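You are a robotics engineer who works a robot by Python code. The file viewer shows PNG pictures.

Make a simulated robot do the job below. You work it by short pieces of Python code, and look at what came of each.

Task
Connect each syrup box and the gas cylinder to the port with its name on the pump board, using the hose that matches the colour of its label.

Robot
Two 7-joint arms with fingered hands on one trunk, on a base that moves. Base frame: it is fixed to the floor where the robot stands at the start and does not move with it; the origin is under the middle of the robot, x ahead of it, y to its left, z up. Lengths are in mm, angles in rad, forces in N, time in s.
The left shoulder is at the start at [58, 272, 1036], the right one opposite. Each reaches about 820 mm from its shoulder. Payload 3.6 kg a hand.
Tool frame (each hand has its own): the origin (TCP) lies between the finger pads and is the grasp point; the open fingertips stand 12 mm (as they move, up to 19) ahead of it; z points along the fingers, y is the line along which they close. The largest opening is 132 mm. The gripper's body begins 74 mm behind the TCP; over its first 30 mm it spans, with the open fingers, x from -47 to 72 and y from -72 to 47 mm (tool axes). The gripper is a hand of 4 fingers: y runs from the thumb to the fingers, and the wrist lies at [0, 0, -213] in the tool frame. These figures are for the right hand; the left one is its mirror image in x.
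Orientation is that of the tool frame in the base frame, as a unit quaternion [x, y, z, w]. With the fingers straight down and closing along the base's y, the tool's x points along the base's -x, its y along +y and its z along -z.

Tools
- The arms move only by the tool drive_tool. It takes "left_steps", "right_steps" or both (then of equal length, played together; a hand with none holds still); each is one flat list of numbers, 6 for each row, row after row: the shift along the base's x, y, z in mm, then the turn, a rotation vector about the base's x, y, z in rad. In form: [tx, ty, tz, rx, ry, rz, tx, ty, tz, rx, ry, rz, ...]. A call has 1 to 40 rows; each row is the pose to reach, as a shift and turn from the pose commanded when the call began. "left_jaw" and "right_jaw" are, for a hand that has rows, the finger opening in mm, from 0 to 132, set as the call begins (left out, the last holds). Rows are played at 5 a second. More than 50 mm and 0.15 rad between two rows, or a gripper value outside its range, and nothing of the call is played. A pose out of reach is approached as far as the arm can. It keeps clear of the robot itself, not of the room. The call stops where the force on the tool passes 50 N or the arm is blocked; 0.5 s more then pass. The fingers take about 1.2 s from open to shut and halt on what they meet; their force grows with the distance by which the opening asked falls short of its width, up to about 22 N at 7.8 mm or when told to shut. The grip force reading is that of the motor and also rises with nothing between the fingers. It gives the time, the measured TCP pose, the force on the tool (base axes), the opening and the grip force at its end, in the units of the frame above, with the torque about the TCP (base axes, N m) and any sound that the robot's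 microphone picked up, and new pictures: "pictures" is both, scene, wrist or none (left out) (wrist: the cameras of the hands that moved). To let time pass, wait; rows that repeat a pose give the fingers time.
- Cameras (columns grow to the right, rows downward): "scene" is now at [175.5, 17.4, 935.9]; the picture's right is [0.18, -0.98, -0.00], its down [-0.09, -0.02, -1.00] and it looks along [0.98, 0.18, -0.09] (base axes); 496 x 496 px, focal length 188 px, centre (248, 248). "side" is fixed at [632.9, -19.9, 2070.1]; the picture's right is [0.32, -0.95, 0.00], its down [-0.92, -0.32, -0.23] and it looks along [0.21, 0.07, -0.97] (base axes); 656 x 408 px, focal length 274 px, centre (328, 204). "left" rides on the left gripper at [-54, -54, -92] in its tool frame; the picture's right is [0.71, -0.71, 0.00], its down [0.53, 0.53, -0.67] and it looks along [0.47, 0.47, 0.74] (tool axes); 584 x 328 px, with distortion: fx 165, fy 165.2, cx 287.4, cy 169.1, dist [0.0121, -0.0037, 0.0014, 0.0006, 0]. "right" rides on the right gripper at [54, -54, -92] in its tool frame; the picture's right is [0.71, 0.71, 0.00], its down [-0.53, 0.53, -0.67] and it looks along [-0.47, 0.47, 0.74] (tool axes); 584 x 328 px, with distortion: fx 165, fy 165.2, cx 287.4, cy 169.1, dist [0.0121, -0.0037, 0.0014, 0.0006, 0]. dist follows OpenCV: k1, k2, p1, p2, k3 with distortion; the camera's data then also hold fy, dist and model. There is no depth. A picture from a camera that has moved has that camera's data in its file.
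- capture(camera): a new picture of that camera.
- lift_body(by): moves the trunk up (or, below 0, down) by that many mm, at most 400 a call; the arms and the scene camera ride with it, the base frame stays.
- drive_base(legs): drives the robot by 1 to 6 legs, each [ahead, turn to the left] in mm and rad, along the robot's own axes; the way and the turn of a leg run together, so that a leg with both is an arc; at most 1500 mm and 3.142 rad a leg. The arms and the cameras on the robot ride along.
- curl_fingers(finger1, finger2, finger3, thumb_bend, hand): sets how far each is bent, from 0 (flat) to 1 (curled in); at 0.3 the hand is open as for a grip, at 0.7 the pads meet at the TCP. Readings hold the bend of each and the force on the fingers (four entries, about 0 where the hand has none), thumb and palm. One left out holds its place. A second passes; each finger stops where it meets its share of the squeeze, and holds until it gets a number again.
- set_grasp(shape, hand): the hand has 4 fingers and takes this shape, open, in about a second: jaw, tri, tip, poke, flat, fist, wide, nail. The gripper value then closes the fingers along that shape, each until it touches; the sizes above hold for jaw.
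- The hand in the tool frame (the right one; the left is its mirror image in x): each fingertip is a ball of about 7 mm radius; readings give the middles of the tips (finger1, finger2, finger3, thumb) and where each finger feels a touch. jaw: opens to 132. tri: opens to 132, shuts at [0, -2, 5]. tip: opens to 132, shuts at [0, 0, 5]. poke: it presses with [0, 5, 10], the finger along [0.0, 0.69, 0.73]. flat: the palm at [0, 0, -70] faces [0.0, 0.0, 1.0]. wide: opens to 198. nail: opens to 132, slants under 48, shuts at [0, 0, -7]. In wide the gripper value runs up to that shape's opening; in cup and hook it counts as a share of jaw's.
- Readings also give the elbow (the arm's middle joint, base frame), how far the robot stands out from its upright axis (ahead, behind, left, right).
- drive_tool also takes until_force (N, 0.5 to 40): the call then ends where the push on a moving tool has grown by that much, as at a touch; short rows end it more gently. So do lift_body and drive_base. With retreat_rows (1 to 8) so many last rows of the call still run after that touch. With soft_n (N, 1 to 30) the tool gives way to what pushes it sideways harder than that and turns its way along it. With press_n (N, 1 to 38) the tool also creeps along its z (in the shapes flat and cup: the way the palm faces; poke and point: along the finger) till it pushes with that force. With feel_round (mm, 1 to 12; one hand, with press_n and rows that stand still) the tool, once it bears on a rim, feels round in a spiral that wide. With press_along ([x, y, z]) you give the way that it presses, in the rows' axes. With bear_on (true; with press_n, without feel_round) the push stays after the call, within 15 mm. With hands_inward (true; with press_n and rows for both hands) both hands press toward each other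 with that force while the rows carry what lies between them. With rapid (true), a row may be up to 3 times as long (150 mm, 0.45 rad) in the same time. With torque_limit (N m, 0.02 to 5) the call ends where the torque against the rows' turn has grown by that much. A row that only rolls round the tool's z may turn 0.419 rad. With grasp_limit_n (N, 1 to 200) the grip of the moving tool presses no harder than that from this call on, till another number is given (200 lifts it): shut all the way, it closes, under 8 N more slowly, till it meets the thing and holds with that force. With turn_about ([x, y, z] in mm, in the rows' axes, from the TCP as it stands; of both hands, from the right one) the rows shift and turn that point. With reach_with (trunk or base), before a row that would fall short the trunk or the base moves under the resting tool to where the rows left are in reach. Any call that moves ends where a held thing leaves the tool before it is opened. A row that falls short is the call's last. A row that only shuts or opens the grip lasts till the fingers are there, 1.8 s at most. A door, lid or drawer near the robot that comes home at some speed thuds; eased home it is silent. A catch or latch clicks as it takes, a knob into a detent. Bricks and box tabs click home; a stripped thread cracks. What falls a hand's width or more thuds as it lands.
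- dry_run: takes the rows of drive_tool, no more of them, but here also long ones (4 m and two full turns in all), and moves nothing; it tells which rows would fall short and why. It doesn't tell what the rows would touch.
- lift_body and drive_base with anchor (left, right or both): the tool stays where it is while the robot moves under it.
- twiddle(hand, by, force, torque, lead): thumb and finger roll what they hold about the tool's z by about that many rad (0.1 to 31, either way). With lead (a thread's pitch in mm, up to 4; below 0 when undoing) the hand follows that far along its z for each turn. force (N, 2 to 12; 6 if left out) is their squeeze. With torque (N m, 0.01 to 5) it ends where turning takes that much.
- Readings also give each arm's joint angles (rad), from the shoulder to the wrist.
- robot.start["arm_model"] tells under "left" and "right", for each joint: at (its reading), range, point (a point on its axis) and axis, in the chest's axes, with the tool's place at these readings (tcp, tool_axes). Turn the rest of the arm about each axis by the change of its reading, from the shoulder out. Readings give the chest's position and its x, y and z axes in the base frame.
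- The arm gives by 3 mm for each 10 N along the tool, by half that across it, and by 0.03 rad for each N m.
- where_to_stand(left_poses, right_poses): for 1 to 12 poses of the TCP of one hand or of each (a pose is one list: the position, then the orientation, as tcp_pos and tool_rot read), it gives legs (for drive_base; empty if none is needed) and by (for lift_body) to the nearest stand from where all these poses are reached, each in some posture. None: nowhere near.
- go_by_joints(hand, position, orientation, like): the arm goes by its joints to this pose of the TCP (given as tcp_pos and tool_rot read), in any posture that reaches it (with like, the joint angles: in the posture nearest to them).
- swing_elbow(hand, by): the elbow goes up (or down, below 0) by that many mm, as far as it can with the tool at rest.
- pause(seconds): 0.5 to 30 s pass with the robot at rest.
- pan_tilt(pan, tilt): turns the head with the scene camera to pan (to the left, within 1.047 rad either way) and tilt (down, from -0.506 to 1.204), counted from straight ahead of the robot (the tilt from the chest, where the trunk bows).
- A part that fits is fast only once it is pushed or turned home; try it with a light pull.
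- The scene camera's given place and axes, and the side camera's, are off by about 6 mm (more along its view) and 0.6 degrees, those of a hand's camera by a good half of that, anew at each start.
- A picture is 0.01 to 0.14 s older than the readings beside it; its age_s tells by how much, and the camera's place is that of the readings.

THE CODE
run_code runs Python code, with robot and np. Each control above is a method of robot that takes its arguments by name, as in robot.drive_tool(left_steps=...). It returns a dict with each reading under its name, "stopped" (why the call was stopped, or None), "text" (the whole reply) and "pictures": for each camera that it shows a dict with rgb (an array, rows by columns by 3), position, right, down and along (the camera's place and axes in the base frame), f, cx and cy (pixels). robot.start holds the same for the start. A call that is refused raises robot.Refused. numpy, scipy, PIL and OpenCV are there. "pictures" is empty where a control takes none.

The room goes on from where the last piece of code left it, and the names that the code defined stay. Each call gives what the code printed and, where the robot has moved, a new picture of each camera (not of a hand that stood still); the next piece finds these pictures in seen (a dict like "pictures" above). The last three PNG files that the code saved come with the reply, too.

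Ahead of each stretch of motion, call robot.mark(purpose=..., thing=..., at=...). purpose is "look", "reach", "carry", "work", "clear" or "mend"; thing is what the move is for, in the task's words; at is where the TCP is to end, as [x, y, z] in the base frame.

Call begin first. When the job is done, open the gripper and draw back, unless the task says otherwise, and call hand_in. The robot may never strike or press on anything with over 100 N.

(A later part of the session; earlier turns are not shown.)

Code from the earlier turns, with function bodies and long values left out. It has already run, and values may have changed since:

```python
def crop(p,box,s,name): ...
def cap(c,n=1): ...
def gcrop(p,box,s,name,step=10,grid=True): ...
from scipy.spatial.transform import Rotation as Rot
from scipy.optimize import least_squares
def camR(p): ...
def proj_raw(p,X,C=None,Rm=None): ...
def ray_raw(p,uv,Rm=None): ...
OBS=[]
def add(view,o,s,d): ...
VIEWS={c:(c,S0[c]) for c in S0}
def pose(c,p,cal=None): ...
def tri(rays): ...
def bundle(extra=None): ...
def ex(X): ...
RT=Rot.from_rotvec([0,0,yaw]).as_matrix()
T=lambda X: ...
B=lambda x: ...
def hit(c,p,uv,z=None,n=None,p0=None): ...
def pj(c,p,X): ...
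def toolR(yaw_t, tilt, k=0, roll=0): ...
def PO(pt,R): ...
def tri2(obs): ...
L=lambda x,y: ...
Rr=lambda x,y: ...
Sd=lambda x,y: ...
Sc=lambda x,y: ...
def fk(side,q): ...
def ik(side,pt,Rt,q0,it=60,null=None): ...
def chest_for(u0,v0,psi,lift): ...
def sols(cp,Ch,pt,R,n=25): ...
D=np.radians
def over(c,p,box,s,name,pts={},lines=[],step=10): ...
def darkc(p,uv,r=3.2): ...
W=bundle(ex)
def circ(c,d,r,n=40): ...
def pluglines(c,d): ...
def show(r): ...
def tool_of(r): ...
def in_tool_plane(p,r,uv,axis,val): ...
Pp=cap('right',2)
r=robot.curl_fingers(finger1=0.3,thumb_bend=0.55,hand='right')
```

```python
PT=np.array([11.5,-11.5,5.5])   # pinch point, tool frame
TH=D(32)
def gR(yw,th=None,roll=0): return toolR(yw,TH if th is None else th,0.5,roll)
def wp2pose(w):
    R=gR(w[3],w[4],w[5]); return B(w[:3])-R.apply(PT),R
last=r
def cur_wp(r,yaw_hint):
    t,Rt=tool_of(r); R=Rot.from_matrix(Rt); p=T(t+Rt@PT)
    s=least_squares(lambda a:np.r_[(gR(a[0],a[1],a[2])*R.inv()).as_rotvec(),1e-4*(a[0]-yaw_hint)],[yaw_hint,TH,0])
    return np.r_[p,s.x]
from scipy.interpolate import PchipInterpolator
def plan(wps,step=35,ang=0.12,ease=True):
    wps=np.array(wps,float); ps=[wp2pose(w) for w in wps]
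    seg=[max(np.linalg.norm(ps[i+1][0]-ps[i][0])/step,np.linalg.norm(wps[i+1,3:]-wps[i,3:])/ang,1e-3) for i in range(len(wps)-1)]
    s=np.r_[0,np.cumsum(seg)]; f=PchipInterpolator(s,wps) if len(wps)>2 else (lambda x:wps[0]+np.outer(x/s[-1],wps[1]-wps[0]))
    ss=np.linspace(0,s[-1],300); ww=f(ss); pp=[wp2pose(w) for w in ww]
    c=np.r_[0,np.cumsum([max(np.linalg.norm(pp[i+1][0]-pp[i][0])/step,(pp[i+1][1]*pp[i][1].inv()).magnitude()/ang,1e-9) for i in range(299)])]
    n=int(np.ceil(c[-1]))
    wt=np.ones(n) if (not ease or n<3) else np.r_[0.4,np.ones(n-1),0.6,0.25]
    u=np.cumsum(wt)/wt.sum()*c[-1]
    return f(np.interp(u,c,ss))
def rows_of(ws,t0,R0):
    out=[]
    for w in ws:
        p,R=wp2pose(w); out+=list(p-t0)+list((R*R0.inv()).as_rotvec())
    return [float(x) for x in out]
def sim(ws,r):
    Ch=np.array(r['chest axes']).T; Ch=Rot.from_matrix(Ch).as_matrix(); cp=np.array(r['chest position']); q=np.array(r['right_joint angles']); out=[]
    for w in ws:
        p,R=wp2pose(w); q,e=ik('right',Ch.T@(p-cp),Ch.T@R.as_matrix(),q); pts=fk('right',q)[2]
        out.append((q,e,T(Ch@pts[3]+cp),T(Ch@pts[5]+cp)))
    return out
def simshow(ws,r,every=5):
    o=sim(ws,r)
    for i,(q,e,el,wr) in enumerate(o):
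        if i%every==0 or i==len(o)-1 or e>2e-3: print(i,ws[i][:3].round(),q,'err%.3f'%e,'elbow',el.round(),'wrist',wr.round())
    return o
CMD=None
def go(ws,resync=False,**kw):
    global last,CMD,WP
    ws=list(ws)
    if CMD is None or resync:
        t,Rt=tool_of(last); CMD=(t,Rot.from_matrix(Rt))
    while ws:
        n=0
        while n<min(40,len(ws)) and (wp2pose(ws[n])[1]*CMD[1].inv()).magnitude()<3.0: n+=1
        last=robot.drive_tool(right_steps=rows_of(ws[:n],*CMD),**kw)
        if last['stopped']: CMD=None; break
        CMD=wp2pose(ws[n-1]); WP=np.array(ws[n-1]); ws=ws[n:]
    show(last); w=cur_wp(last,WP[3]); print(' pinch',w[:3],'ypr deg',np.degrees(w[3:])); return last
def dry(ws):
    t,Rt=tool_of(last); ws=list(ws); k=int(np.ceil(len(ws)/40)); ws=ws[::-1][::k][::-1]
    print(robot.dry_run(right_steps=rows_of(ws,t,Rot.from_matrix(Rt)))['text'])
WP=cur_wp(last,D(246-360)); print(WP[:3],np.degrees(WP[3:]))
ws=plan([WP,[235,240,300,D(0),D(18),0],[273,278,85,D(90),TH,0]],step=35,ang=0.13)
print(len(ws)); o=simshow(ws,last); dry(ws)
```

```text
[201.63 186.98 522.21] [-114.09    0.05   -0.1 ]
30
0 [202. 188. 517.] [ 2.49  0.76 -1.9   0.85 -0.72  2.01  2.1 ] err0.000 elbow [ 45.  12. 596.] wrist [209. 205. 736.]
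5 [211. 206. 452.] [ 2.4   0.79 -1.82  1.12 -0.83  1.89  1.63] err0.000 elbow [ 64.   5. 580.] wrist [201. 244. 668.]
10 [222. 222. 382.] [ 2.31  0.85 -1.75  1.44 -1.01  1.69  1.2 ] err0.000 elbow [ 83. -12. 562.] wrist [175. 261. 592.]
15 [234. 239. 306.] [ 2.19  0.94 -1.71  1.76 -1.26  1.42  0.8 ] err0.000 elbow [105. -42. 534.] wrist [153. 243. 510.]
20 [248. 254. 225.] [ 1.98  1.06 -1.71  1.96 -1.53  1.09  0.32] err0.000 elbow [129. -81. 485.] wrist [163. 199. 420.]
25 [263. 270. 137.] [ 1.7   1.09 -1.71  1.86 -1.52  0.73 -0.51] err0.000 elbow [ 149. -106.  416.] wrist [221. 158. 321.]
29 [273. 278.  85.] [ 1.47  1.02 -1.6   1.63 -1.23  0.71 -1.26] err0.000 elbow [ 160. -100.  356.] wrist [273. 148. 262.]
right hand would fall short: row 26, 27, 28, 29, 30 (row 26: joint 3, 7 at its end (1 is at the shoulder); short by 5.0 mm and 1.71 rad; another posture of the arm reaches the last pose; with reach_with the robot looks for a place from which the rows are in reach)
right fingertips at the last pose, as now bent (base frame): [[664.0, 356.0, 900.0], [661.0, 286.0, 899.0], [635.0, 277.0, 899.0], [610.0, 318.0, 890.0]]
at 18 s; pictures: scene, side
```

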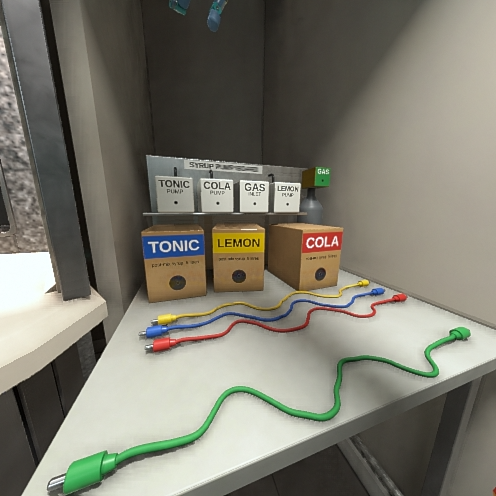

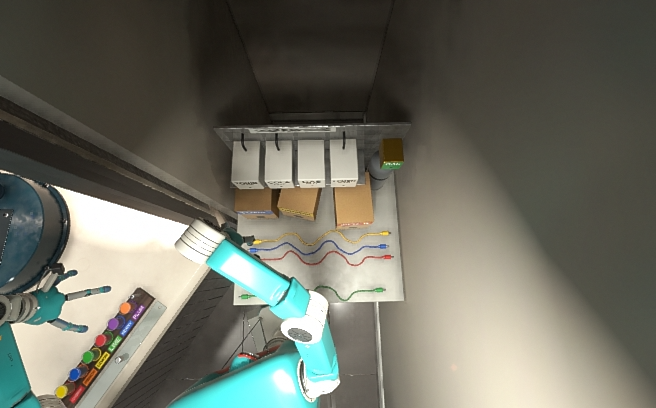

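```python
def rows_of(ws,t0,R0):
    out=[];prev=np.zeros(3)
    for w in ws:
        p,R=wp2pose(w); v=(R*R0.inv()).as_rotvec(); n=np.linalg.norm(v)
        if n>1:
            v2=v*(n-2*np.pi)/n
            if np.linalg.norm(v2-prev)<np.linalg.norm(v-prev): v=v2
        prev=v; out+=list(p-t0)+list(v)
    return [float(x) for x in out]
def go(ws,resync=False,**kw):
    global last,CMD,WP
    ws=list(ws)
    if CMD is None or resync:
        t,Rt=tool_of(last); CMD=(t,Rot.from_matrix(Rt))
    while ws:
        rr=np.array(rows_of(ws[:40],*CMD)).reshape(-1,6); dd=np.diff(np.vstack([np.zeros(6),rr]),axis=0)
        bad=np.where((np.linalg.norm(dd[:,3:],axis=1)>0.149)|(np.linalg.norm(dd[:,:3],axis=1)>49.5))[0]
        n=int(bad[0]) if len(bad) else len(rr); assert n>0
        last=robot.drive_tool(right_steps=[float(x) for x in rr[:n].ravel()],**kw)
        if last['stopped']: CMD=None; break
        CMD=wp2pose(ws[n-1]); WP=np.array(ws[n-1]); ws=ws[n:]
    show(last); w=cur_wp(last,WP[3]); print(' pinch',w[:3],'ypr deg',np.degrees(w[3:])); return last
ws=plan([WP,[235,240,300,D(0),D(18),0],[273,278,85,D(90),TH,0]],step=35,ang=0.12)
t,Rt=tool_of(last); txt=robot.dry_run(right_steps=rows_of(ws,t,Rot.from_matrix(Rt)))['text']; print(txt)
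if 'fall short' not in txt.split('\n')[0] or 'no row' in txt:
    last=robot.curl_fingers(finger1=0.55,thumb_bend=0.55,hand='right')
    go(ws)
```

```text
every row is in reach
right fingertips at the last pose, as now bent (base frame): [[664.0, 356.0, 900.0], [661.0, 286.0, 899.0], [635.0, 277.0, 899.0], [610.0, 318.0, 890.0]]
stopped None | t 26.0
 tcp(T) [272.41 259.48  80.8 ] F(T) [0.35 0.08 0.7 ] tq(T) [ 0.03 -0.04 -0.03] elbow(T) [ 161. -105.  356.]
 q [ 1.47  1.02 -1.59  1.64 -1.24  0.71 -1.25] w 29.7 gf 0.0 fingers bend [0.55, 0.76, 0.77, 0.55] ff [0.1, 0.0, 0.0, 0.0, 0.0, 0.0]
 tips [[32.5, -0.7, 5.4], [-0.2, 19.9, -26.6], [-19.4, -0.7, -27.3], [0.3, -31.7, 5.9]]
 >> right joints allow a turn about the tool's z of: [5.411, -1.745]
 pinch [272.43 276.18  84.78] ypr deg [89.95 32.08 -0.  ]
at 26 s; pictures: scene, right, side
```

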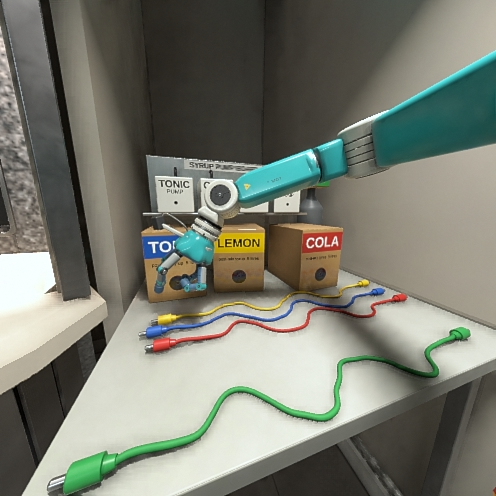

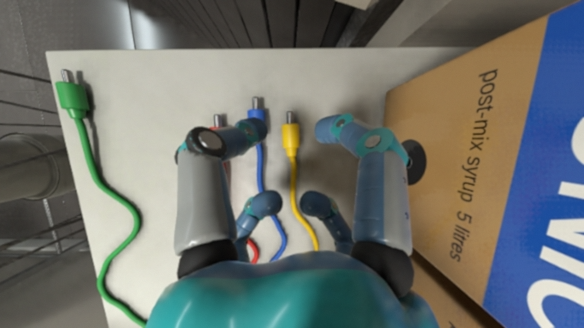

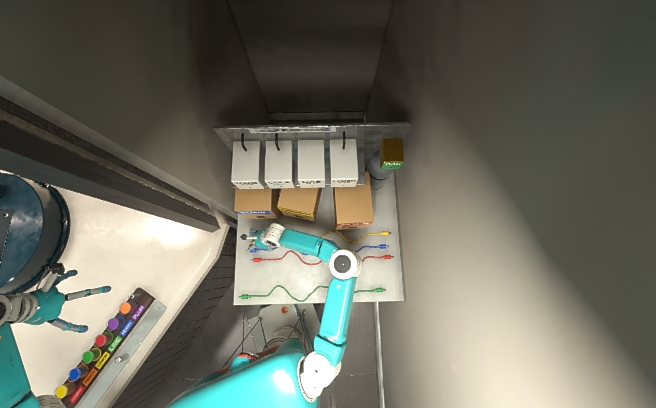

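```python
H1=cap('right',3); rH1=last; SC=cap('scene',3)
dv=lambda yw,pit=0: RT@np.array([np.cos(yw)*np.cos(pit),np.sin(yw)*np.cos(pit),np.sin(pit)])
ln=[]
for k in('yL','uL','gL'): ln+=pluglines(W[k],dv(D(90)))
ln.append(circ(W['bT'],dv(0),19.5))
t,Rt=tool_of(last); tips={str(i):t+Rt@np.array(x) for i,x in enumerate(last['right_fingertips'])}
over('right',H1,(230,80,440,200),7,'a.png',tips,ln)
over('right',H1,(30,40,130,140),7,'c.png',W,ln)
over('scene',SC,(135,190,255,360),8,'b.png',tips,[])
```

```text
at 26 s; pictures: a.png, c.png, b.png
```

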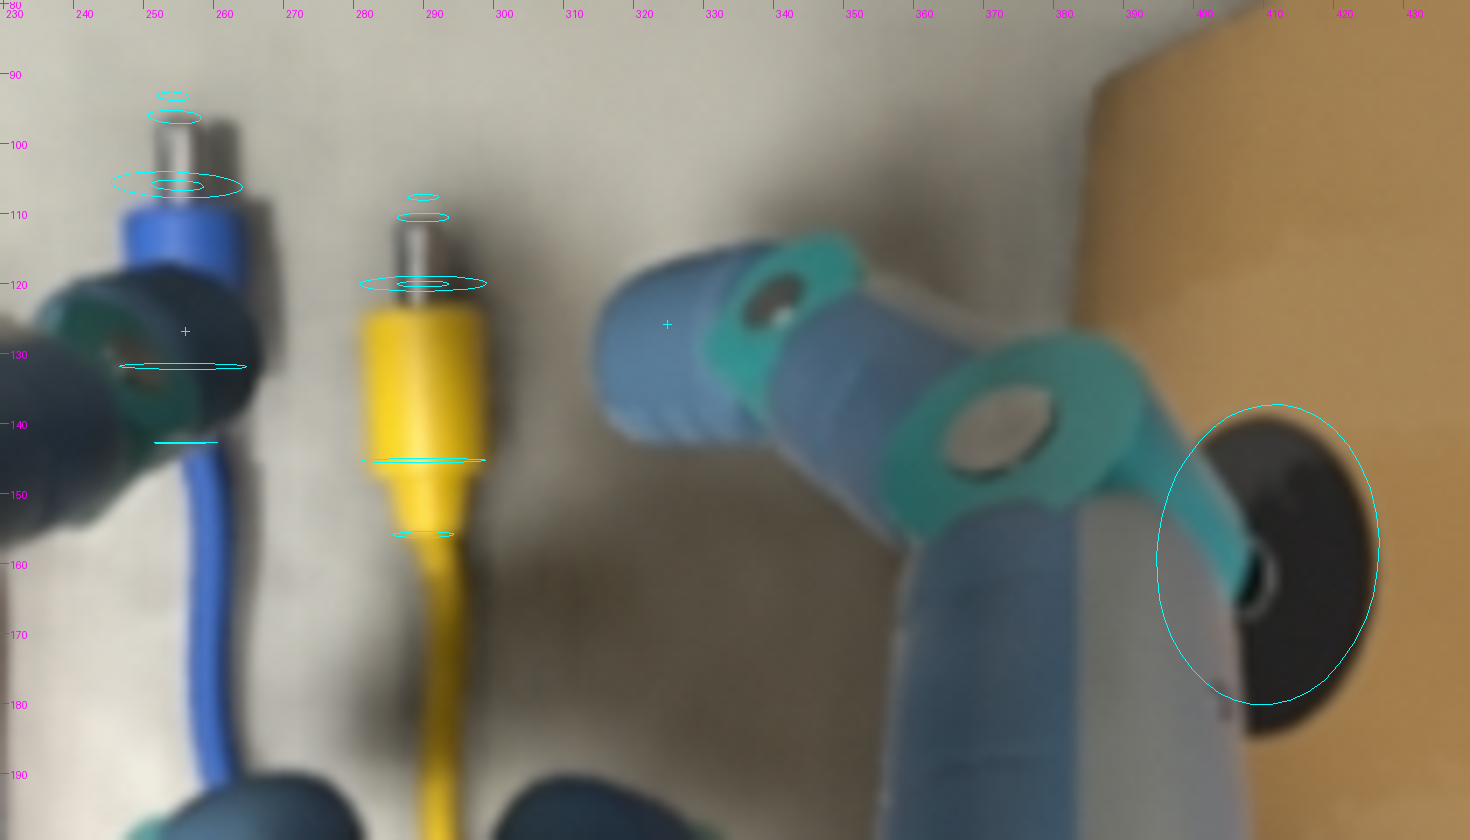

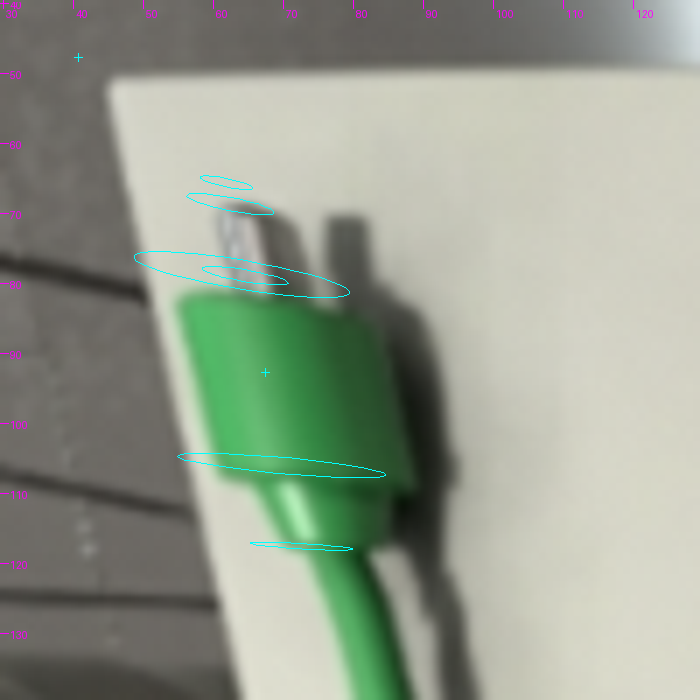

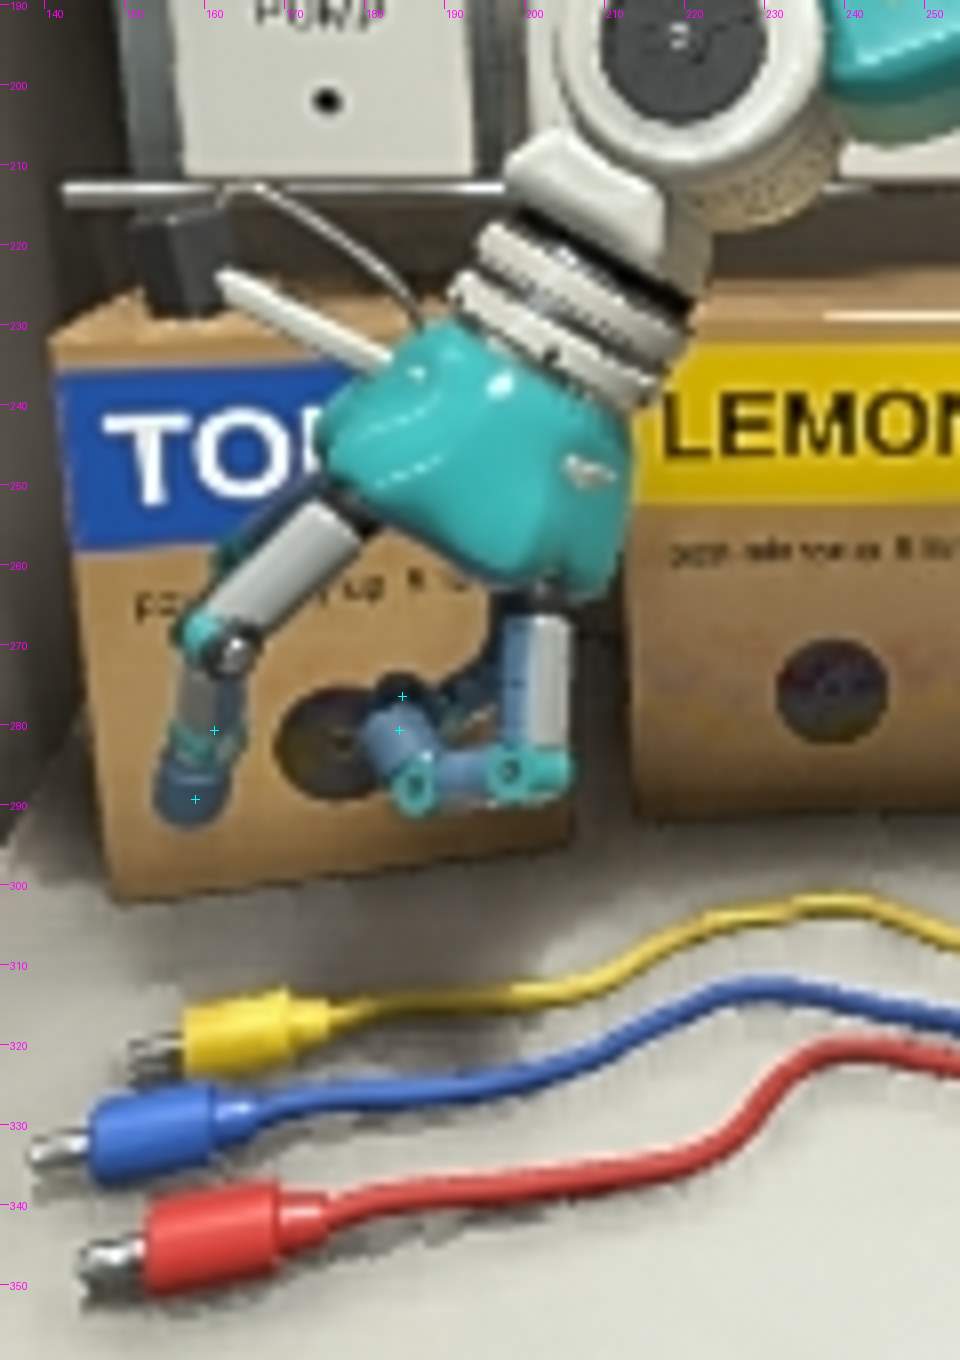

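```python
VIEWS['h1']=('right',H1); VIEWS['r2']=('right',Pp); VIEWS['sc1']=('scene',SC)
add('h1',(230,80),7,dict(yL=(425,392),uL=(187,293),bT=(1247,578),bT_BL=(1096,88)))
add('h1',(30,40),7,dict(tFL=(109,78),gL=(297,394)))
add('r2',(130,60),4,dict(pC=(138,135),pT=(305,317),bT=(472,154),yL=(602,112),uL=(651,111),rL=(691,64),tFL=(944,76),bT_BR=(430,55)))
add('sc1',(135,190),8,dict(yL=(237,1033),uL=(152,1132),rL=(212,1240),pT=(327,100),bL=(832,690)))
W=bundle(ex)
for k in 'pT pC pG pL gas bT bL bC yL uL rL gL yR uR rR gR tFL bL_TL bL_TR bL_BR'.split(): print(k,T(W[k]))
for v,k,uv in OBS:
    if v in('h1','r2','sc1'): print(v,k,pj(*VIEWS[v],W[k])[0]-uv)
LB=25.5
ln=[]
for k in('yL','uL','gL'): ln+=pluglines(W[k],dv(D(90)))
ln.append(circ(W['bT'],dv(0),19.5))
over('right',H1,(230,80,440,220),7,'a.png',tips,ln)
```

```text
rms 0.5024661111463251 {'scene': array([ -3.23,   4.23, -10.14,  -6.57,   2.11,  -4.54]), 'side': array([-1.28, -1.77, -3.07, -1.81,  2.69, -3.71]), 'left': array([ 2.09, -0.56, -0.56, -0.22,  1.5 ,  3.67]), 'right': array([-2.54, -0.29, -1.99, -5.21, -3.64,  2.26])}
pT [459.14 247.85 258.52]
pC [460.68 128.02 258.28]
pG [461.78   7.65 258.31]
pL [ 459.29 -111.6   258.23]
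gas [ 496.74 -278.05  348.1 ]
bT [381.92 254.21  46.23]
bL [381.07  83.6   46.17]
bC [ 325.09 -161.02   46.07]
yL [273.08 279.71   9.62]
uL [234.93 295.14   9.29]
rL [191.12 276.71   8.9 ]
gL [ 34.21 323.3    8.86]
yR [ 299.47 -316.36    9.5 ]
uR [ 238.11 -301.17    9.53]
rR [ 190.4  -317.82    9.48]
gR [  48.73 -272.62    9.32]
tFL [  0.09 373.71  -2.42]
bL_TL [398.5  156.04 187.85]
bL_TR [365.29  10.26 186.91]
bL_BR [366.04  11.89  -1.98]
h1 yL [ 0.06 -0.03]
h1 uL [0.01 0.17]
h1 bT [ 0.02 -0.08]
h1 bT_BL [ 0.02 -0.05]
h1 tFL [-0.04  0.16]
h1 gL [-0.13 -0.12]
r2 pC [-0.02 -0.14]
r2 pT [-0.17 -0.46]
r2 bT [0.19 0.09]
r2 yL [0.31 0.46]
r2 uL [-0.04  0.18]
r2 rL [-0.02  0.58]
r2 tFL [-0.53 -0.13]
r2 bT_BR [ 0.15 -0.82]
sc1 yL [0.04 0.07]
sc1 uL [0.06 0.02]
sc1 rL [ 0.31 -0.09]
sc1 pT [0.02 0.32]
sc1 bL [0.09 0.33]
at 26 s; pictures: a.png
```

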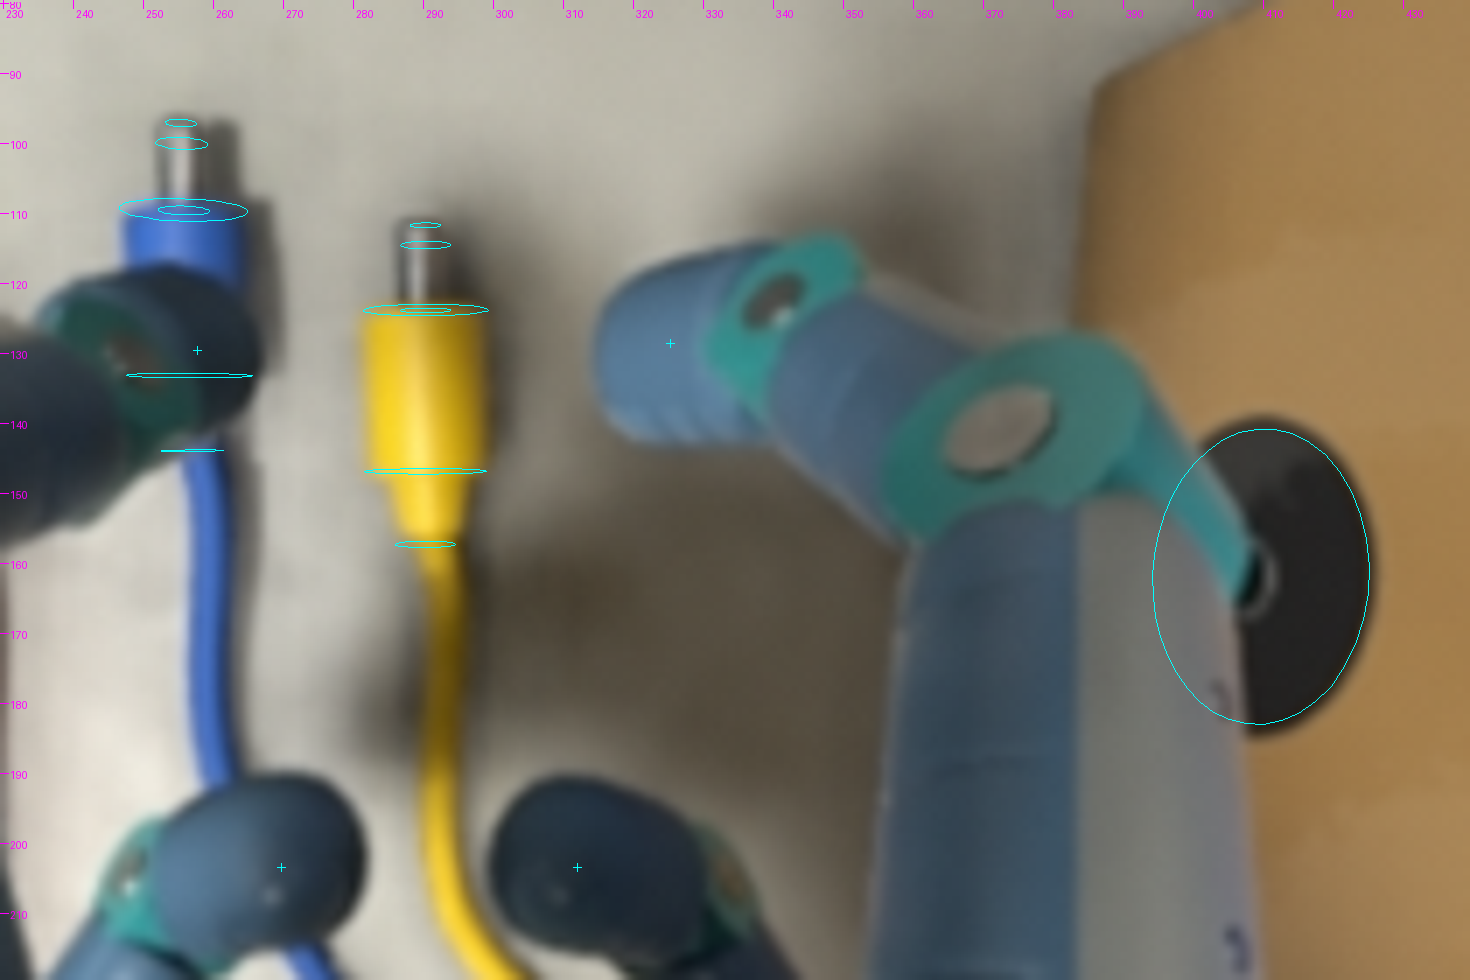

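```python
w=cur_wp(last,WP[3])
for uv in[(151.3,216.9),(152.9,227.5),(154.7,267.5)]:
    print([T(hit('scene',SC,uv,n=RT[:,0],p0=B([u,0,0])))-w[:3] for u in(262,282)])
LB=26.;RB=10.5;LP=13.5
TH=D(33)
tgt=np.array([273.3,279.7-2.0+0.8,9.0,D(90.5),TH,0])
go(plan([WP,tgt+[0,0,20,0,0,0]],step=22)); 
go(plan([WP,tgt],step=8),until_force=6)
H2=cap('right',3); SC=cap('scene',3)
def tipsof(r):
    t,Rt=tool_of(r); return {str(i):t+Rt@np.array(x) for i,x in enumerate(r['right_fingertips'])}
print([T(x) for x in tipsof(last).values()])
over('right',H2,(220,80,360,200),8,'a.png',tipsof(last),pluglines(W['yL'],dv(D(90))))
over('scene',SC,(135,240,235,360),9,'b.png',tipsof(last),[])
```

```text
[array([-10.43,   8.02, 143.15]), array([  9.57,  11.12, 142.29])]
[array([-10.43,   7.09, 123.49]), array([  9.57,  10.15, 121.63])]
[array([-10.43,  10.9 ,  45.39]), array([ 9.57, 14.15, 39.54])]
stopped None | t 27.5
 tcp(T) [273.8  262.06  23.4 ] F(T) [0.47 0.68 0.1 ] tq(T) [-0.02  0.01 -0.02] elbow(T) [163. -96. 324.]
 q [ 1.37  0.96 -1.62  1.57 -1.25  0.61 -1.32] w 29.7 gf 0.1 fingers bend [0.55, 0.76, 0.77, 0.55] ff [0.1, 0.1, 0.0, 0.0, 0.0, 0.0]
 tips [[32.5, -0.7, 5.4], [-0.2, 19.9, -26.6], [-19.4, -0.7, -27.3], [0.3, -31.7, 5.9]]
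 >> right joints allow a turn about the tool's z of: [5.585, -1.745]
 pinch [273.68 278.7   27.63] ypr deg [90.36 32.96 -0.18]
stopped None | t 28.8
 tcp(T) [273.99 259.43   5.2 ] F(T) [-0.23 -0.34  0.3 ] tq(T) [-0.05  0.01  0.02] elbow(T) [163. -90. 312.]
 q [ 1.34  0.93 -1.62  1.54 -1.27  0.59 -1.34] w 29.7 gf 0.1 fingers bend [0.55, 0.76, 0.77, 0.55] ff [0.0, 0.0, 0.1, 0.1, 0.1, 0.0]
 tips [[32.5, -0.7, 5.4], [-0.2, 19.9, -26.6], [-19.4, -0.7, -27.3], [0.3, -31.7, 5.9]]
 >> right joints allow a turn about the tool's z of: [5.76, -1.571]
 pinch [273.84 276.06   9.44] ypr deg [90.52 33.    0.03]
[array([296.28, 282.26,  13.44]), array([288.17, 233.15,  19.76]), array([260.02, 233.34,  20.9 ]), array([251.59, 281.42,  12.59])]
at 29 s; pictures: scene, right, side, a.png, b.png
```

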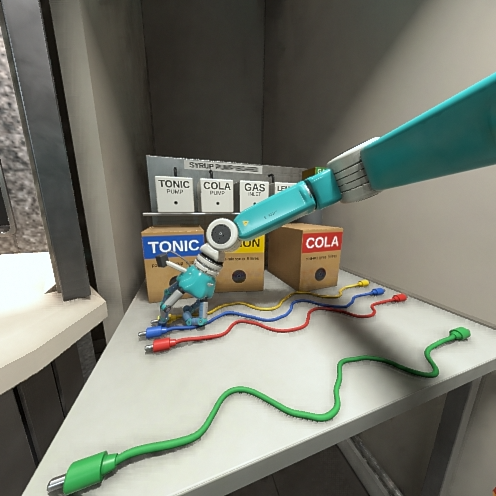

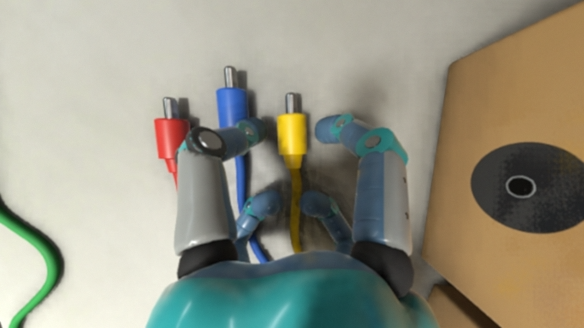

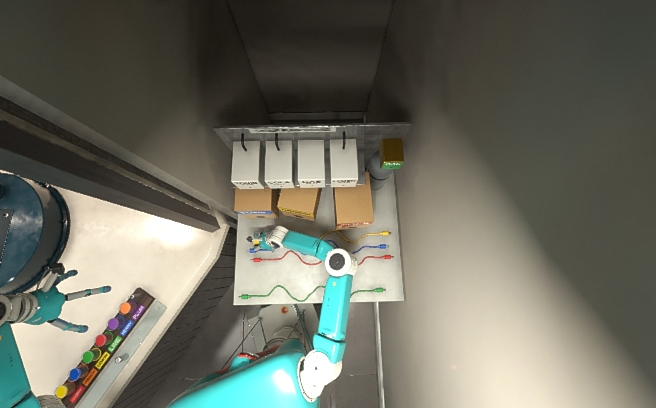

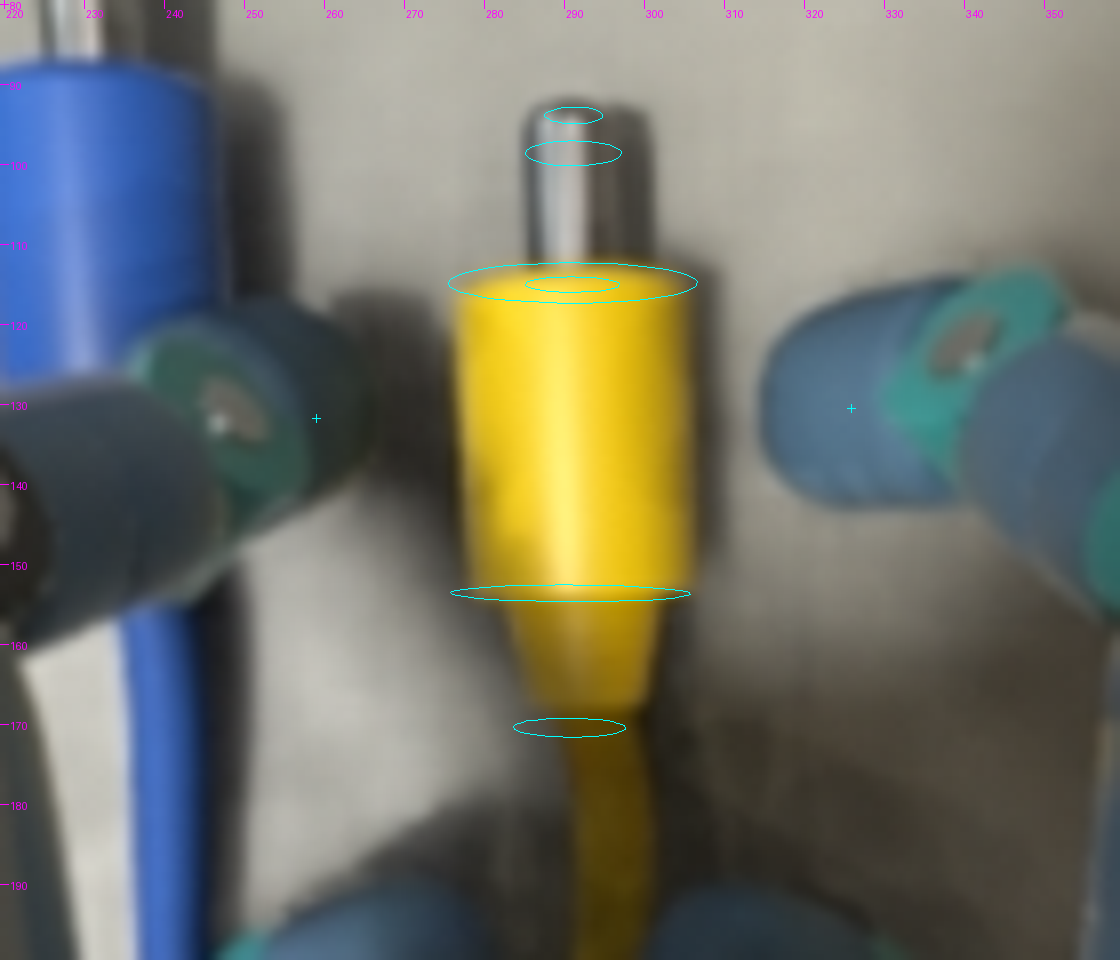

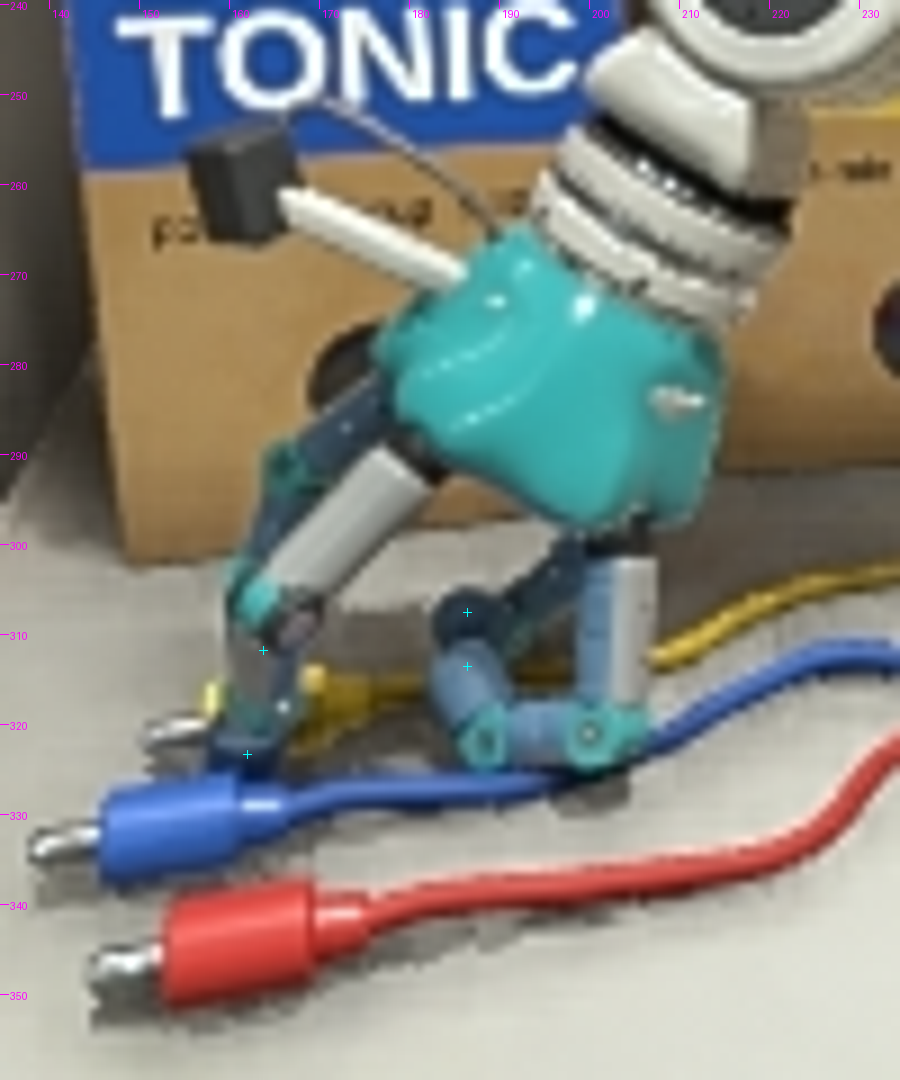

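```python
go([WP+[-0.4,0.6,-1.5,0,0,0]])
last=robot.curl_fingers(finger1=0.72,thumb_bend=0.72,hand='right'); show(last)
H3=cap('right',3)
print([T(x) for x in tipsof(last).values()])
over('right',H3,(220,80,360,200),8,'a.png',tipsof(last),pluglines(W['yL'],dv(D(90))))
```

```text
stopped None | t 29.3
 tcp(T) [273.56 260.55   4.2 ] F(T) [ 0.15 -0.16  2.2 ] tq(T) [-0.09  0.07  0.04] elbow(T) [164. -91. 311.]
 q [ 1.34  0.93 -1.62  1.54 -1.27  0.59 -1.34] w 29.7 gf 0.3 fingers bend [0.55, 0.76, 0.77, 0.55] ff [0.0, 0.1, 0.1, 0.0, 0.2, 0.2]
 tips [[32.5, -0.7, 5.4], [-0.2, 19.9, -26.6], [-19.4, -0.7, -27.3], [0.3, -31.7, 5.9]]
 >> right joints allow a turn about the tool's z of: [5.76, -1.571]
 pinch [273.41 277.19   8.42] ypr deg [90.48 32.91 -0.1 ]
stopped None | t 30.6
 tcp(T) [272.22 262.11   6.9 ] F(T) [-1.59  2.62  5.5 ] tq(T) [0.1  0.08 0.02] elbow(T) [164. -91. 311.]
 q [ 1.34  0.93 -1.62  1.54 -1.26  0.59 -1.35] w 13.0 gf 8.8 fingers bend [0.56, 0.75, 0.77, 0.7] ff [5.6, 0.0, 0.0, 0.0, 12.2, 0.1]
 tips [[25.8, -0.2, 11.1], [0.2, 21.5, -26.1], [-19.4, -0.7, -27.3], [0.1, -9.7, 5.7]]
 >> right_mean force: [-0.31, 0.17, 4.13]
 >> right_touch: [[22.1, -2.0, 9.0], -, -, [0.2, -9.0, 9.5]]
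[array([290.07, 283.78,   7.69]), array([287.88, 235.38,  20.45]), array([258.31, 235.92,  22.48]), array([265.33, 270.96,   5.94])]
at 33 s; pictures: scene, right, side, a.png
```

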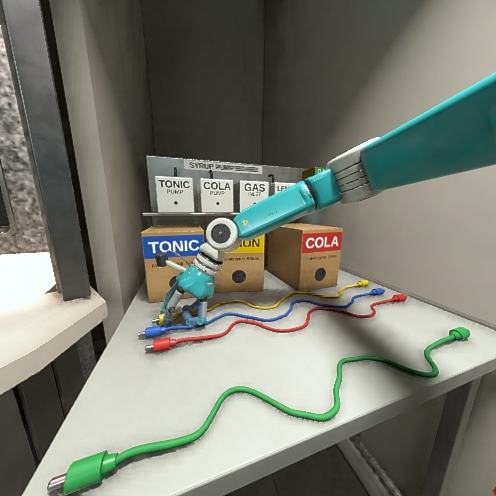

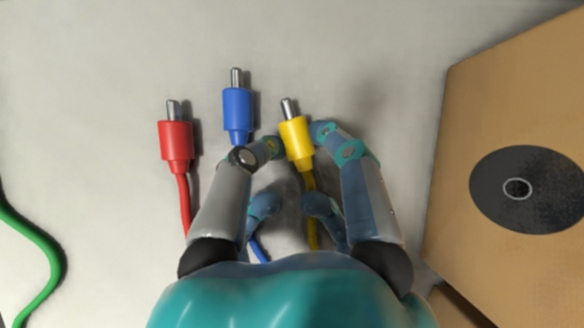

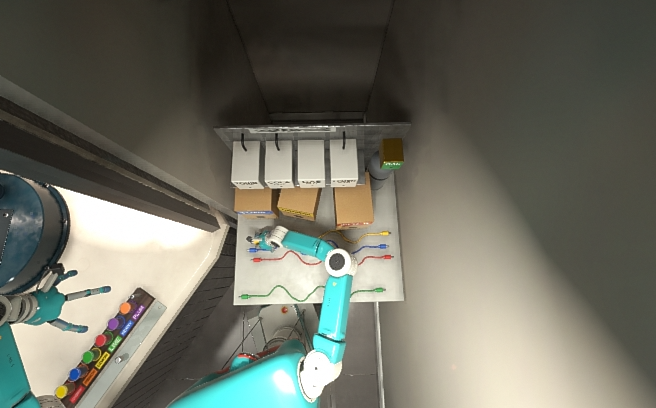

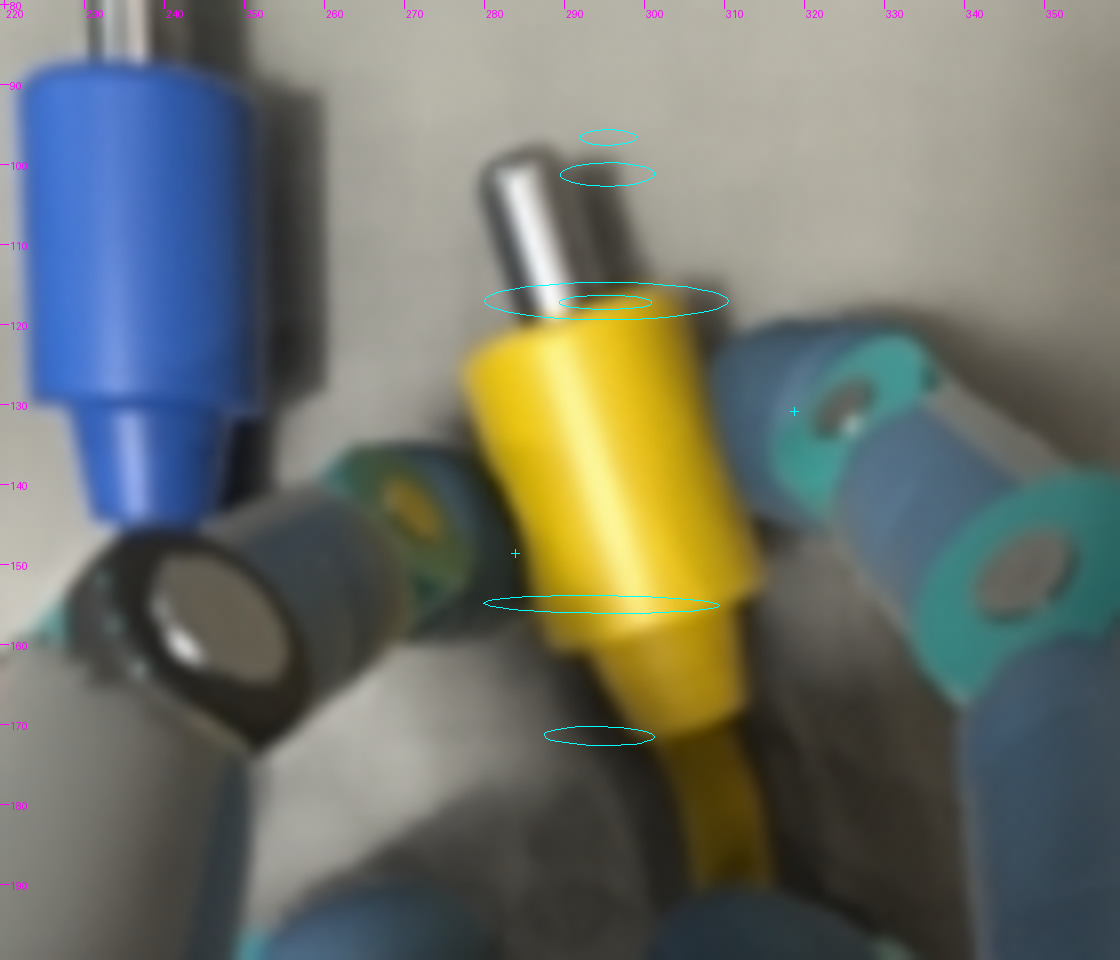

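```python
robot.mark(purpose='mend',thing='grip on the yellow plug',at=list(W['yL']))
last=robot.curl_fingers(finger1=0.72,thumb_bend=0.615,hand='right'); show(last)
H3=cap('right',3)
print([T(x) for x in tipsof(last).values()])
over('right',H3,(220,80,360,200),8,'a.png',tipsof(last),pluglines(W['yL'],dv(D(90))))
```

```text
stopped None | t 35.4
 tcp(T) [272.44 262.14   5.4 ] F(T) [0.03 0.95 6.2 ] tq(T) [0.06 0.01 0.02] elbow(T) [164. -91. 311.]
 q [ 1.34  0.93 -1.62  1.54 -1.26  0.59 -1.35] w 15.4 gf 4.7 fingers bend [0.65, 0.76, 0.77, 0.58] ff [5.5, 0.1, 0.0, 0.0, 3.8, 0.0]
 tips [[12.3, -0.5, 6.8], [0.2, 19.9, -27.3], [-19.4, -0.7, -27.3], [-0.2, -26.7, 5.2]]
 >> right_mean force: [0.07, 1.02, 4.76]
 >> right_touch: [[11.0, 0.2, 9.4], -, -, [3.0, -24.5, 6.7]]
[array([280.68, 273.51,   4.71]), array([286.86, 235.64,  20.61]), array([258.42, 235.97,  20.92]), array([253.23, 280.48,  11.29])]
at 36 s; pictures: scene, side, a.png
```

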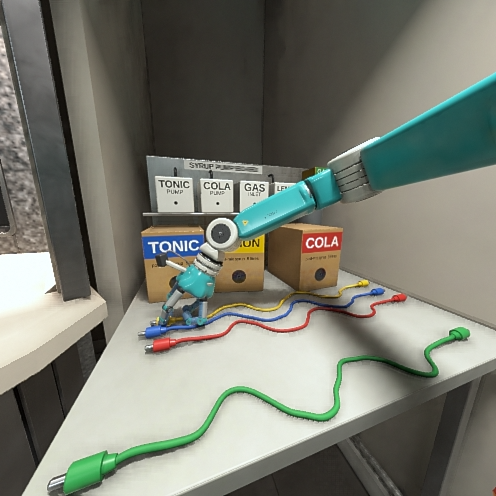

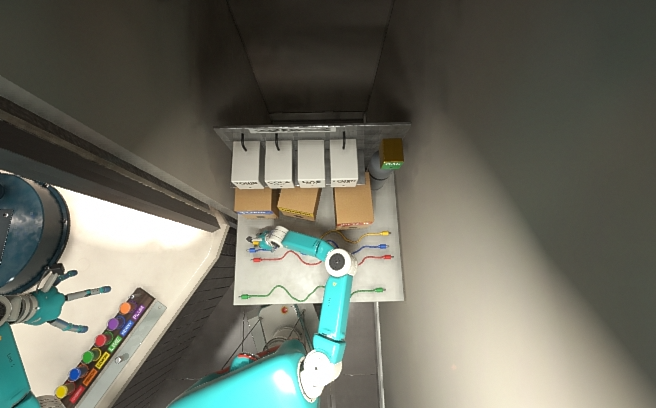

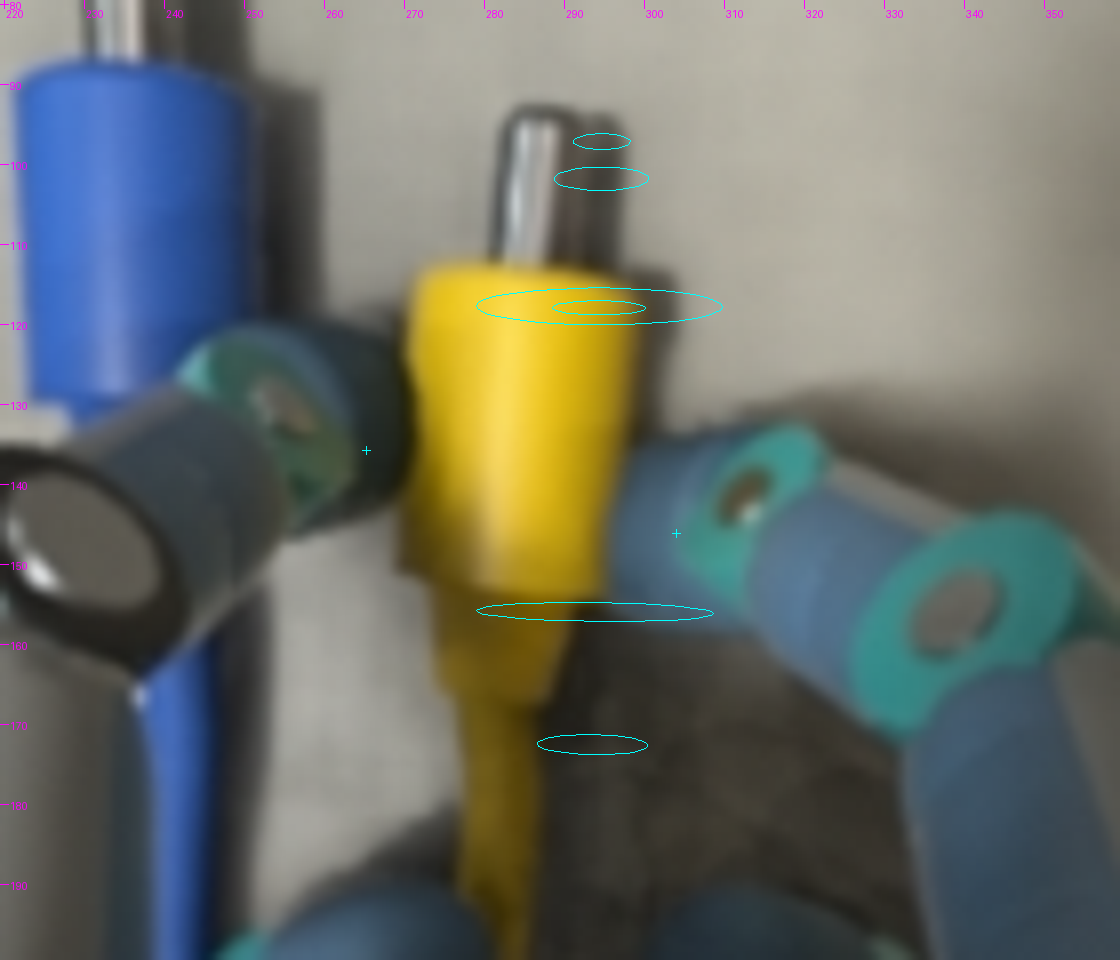

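```python
go([WP+[0,0,3.5,0,0,0]])
last=robot.curl_fingers(thumb_bend=0.70,hand='right'); show(last)
H3=cap('right',3)
print([T(x) for x in tipsof(last).values()])
over('right',H3,(220,80,360,200),8,'a.png',tipsof(last),pluglines(W['yL'],dv(D(90))))
```

```text
stopped None | t 36.3
 tcp(T) [270.93 262.38   6.8 ] F(T) [0.17 1.32 1.7 ] tq(T) [0.05 0.02 0.02] elbow(T) [162. -90. 314.]
 q [ 1.34  0.94 -1.62  1.54 -1.26  0.59 -1.34] w 13.1 gf 11.3 fingers bend [0.66, 0.76, 0.77, 0.35] ff [10.8, 0.0, 0.0, 0.1, 11.5, 0.0]
 tips [[13.1, 0.4, 5.9], [0.2, 19.9, -27.3], [-19.4, -0.7, -27.3], [0.6, -25.0, 8.4]]
 >> right_touch: [[10.6, -2.7, 6.8], -, -, [1.5, -22.3, 8.1]]
 >> right joints allow a turn about the tool's z of: [5.76, -1.571]
 pinch [270.79 279.01  11.08] ypr deg [90.52 33.13  0.17]
stopped None | t 37.3
 tcp(T) [272.51 261.47   5.5 ] F(T) [ 0.68 -0.47  1.2 ] tq(T) [0.02 0.   0.01] elbow(T) [162. -90. 314.]
 q [ 1.34  0.94 -1.62  1.54 -1.26  0.59 -1.34] w 24.7 gf 0.3 fingers bend [0.75, 0.76, 0.77, 0.38] ff [0.1, 0.1, 0.0, 0.0, 0.1, 0.0]
 tips [[-2.3, 0.7, -0.9], [0.2, 19.9, -27.3], [-19.4, -0.7, -27.3], [-0.2, -39.3, 5.7]]
 >> right_mean force: [0.09, 0.61, 1.27]
[array([271.4 , 259.19,   5.1 ]), array([286.93, 235.05,  20.84]), array([258.5 , 235.43,  21.24]), array([244.4 , 287.57,  15.75])]
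at 37 s; pictures: scene, right, side, a.png
```

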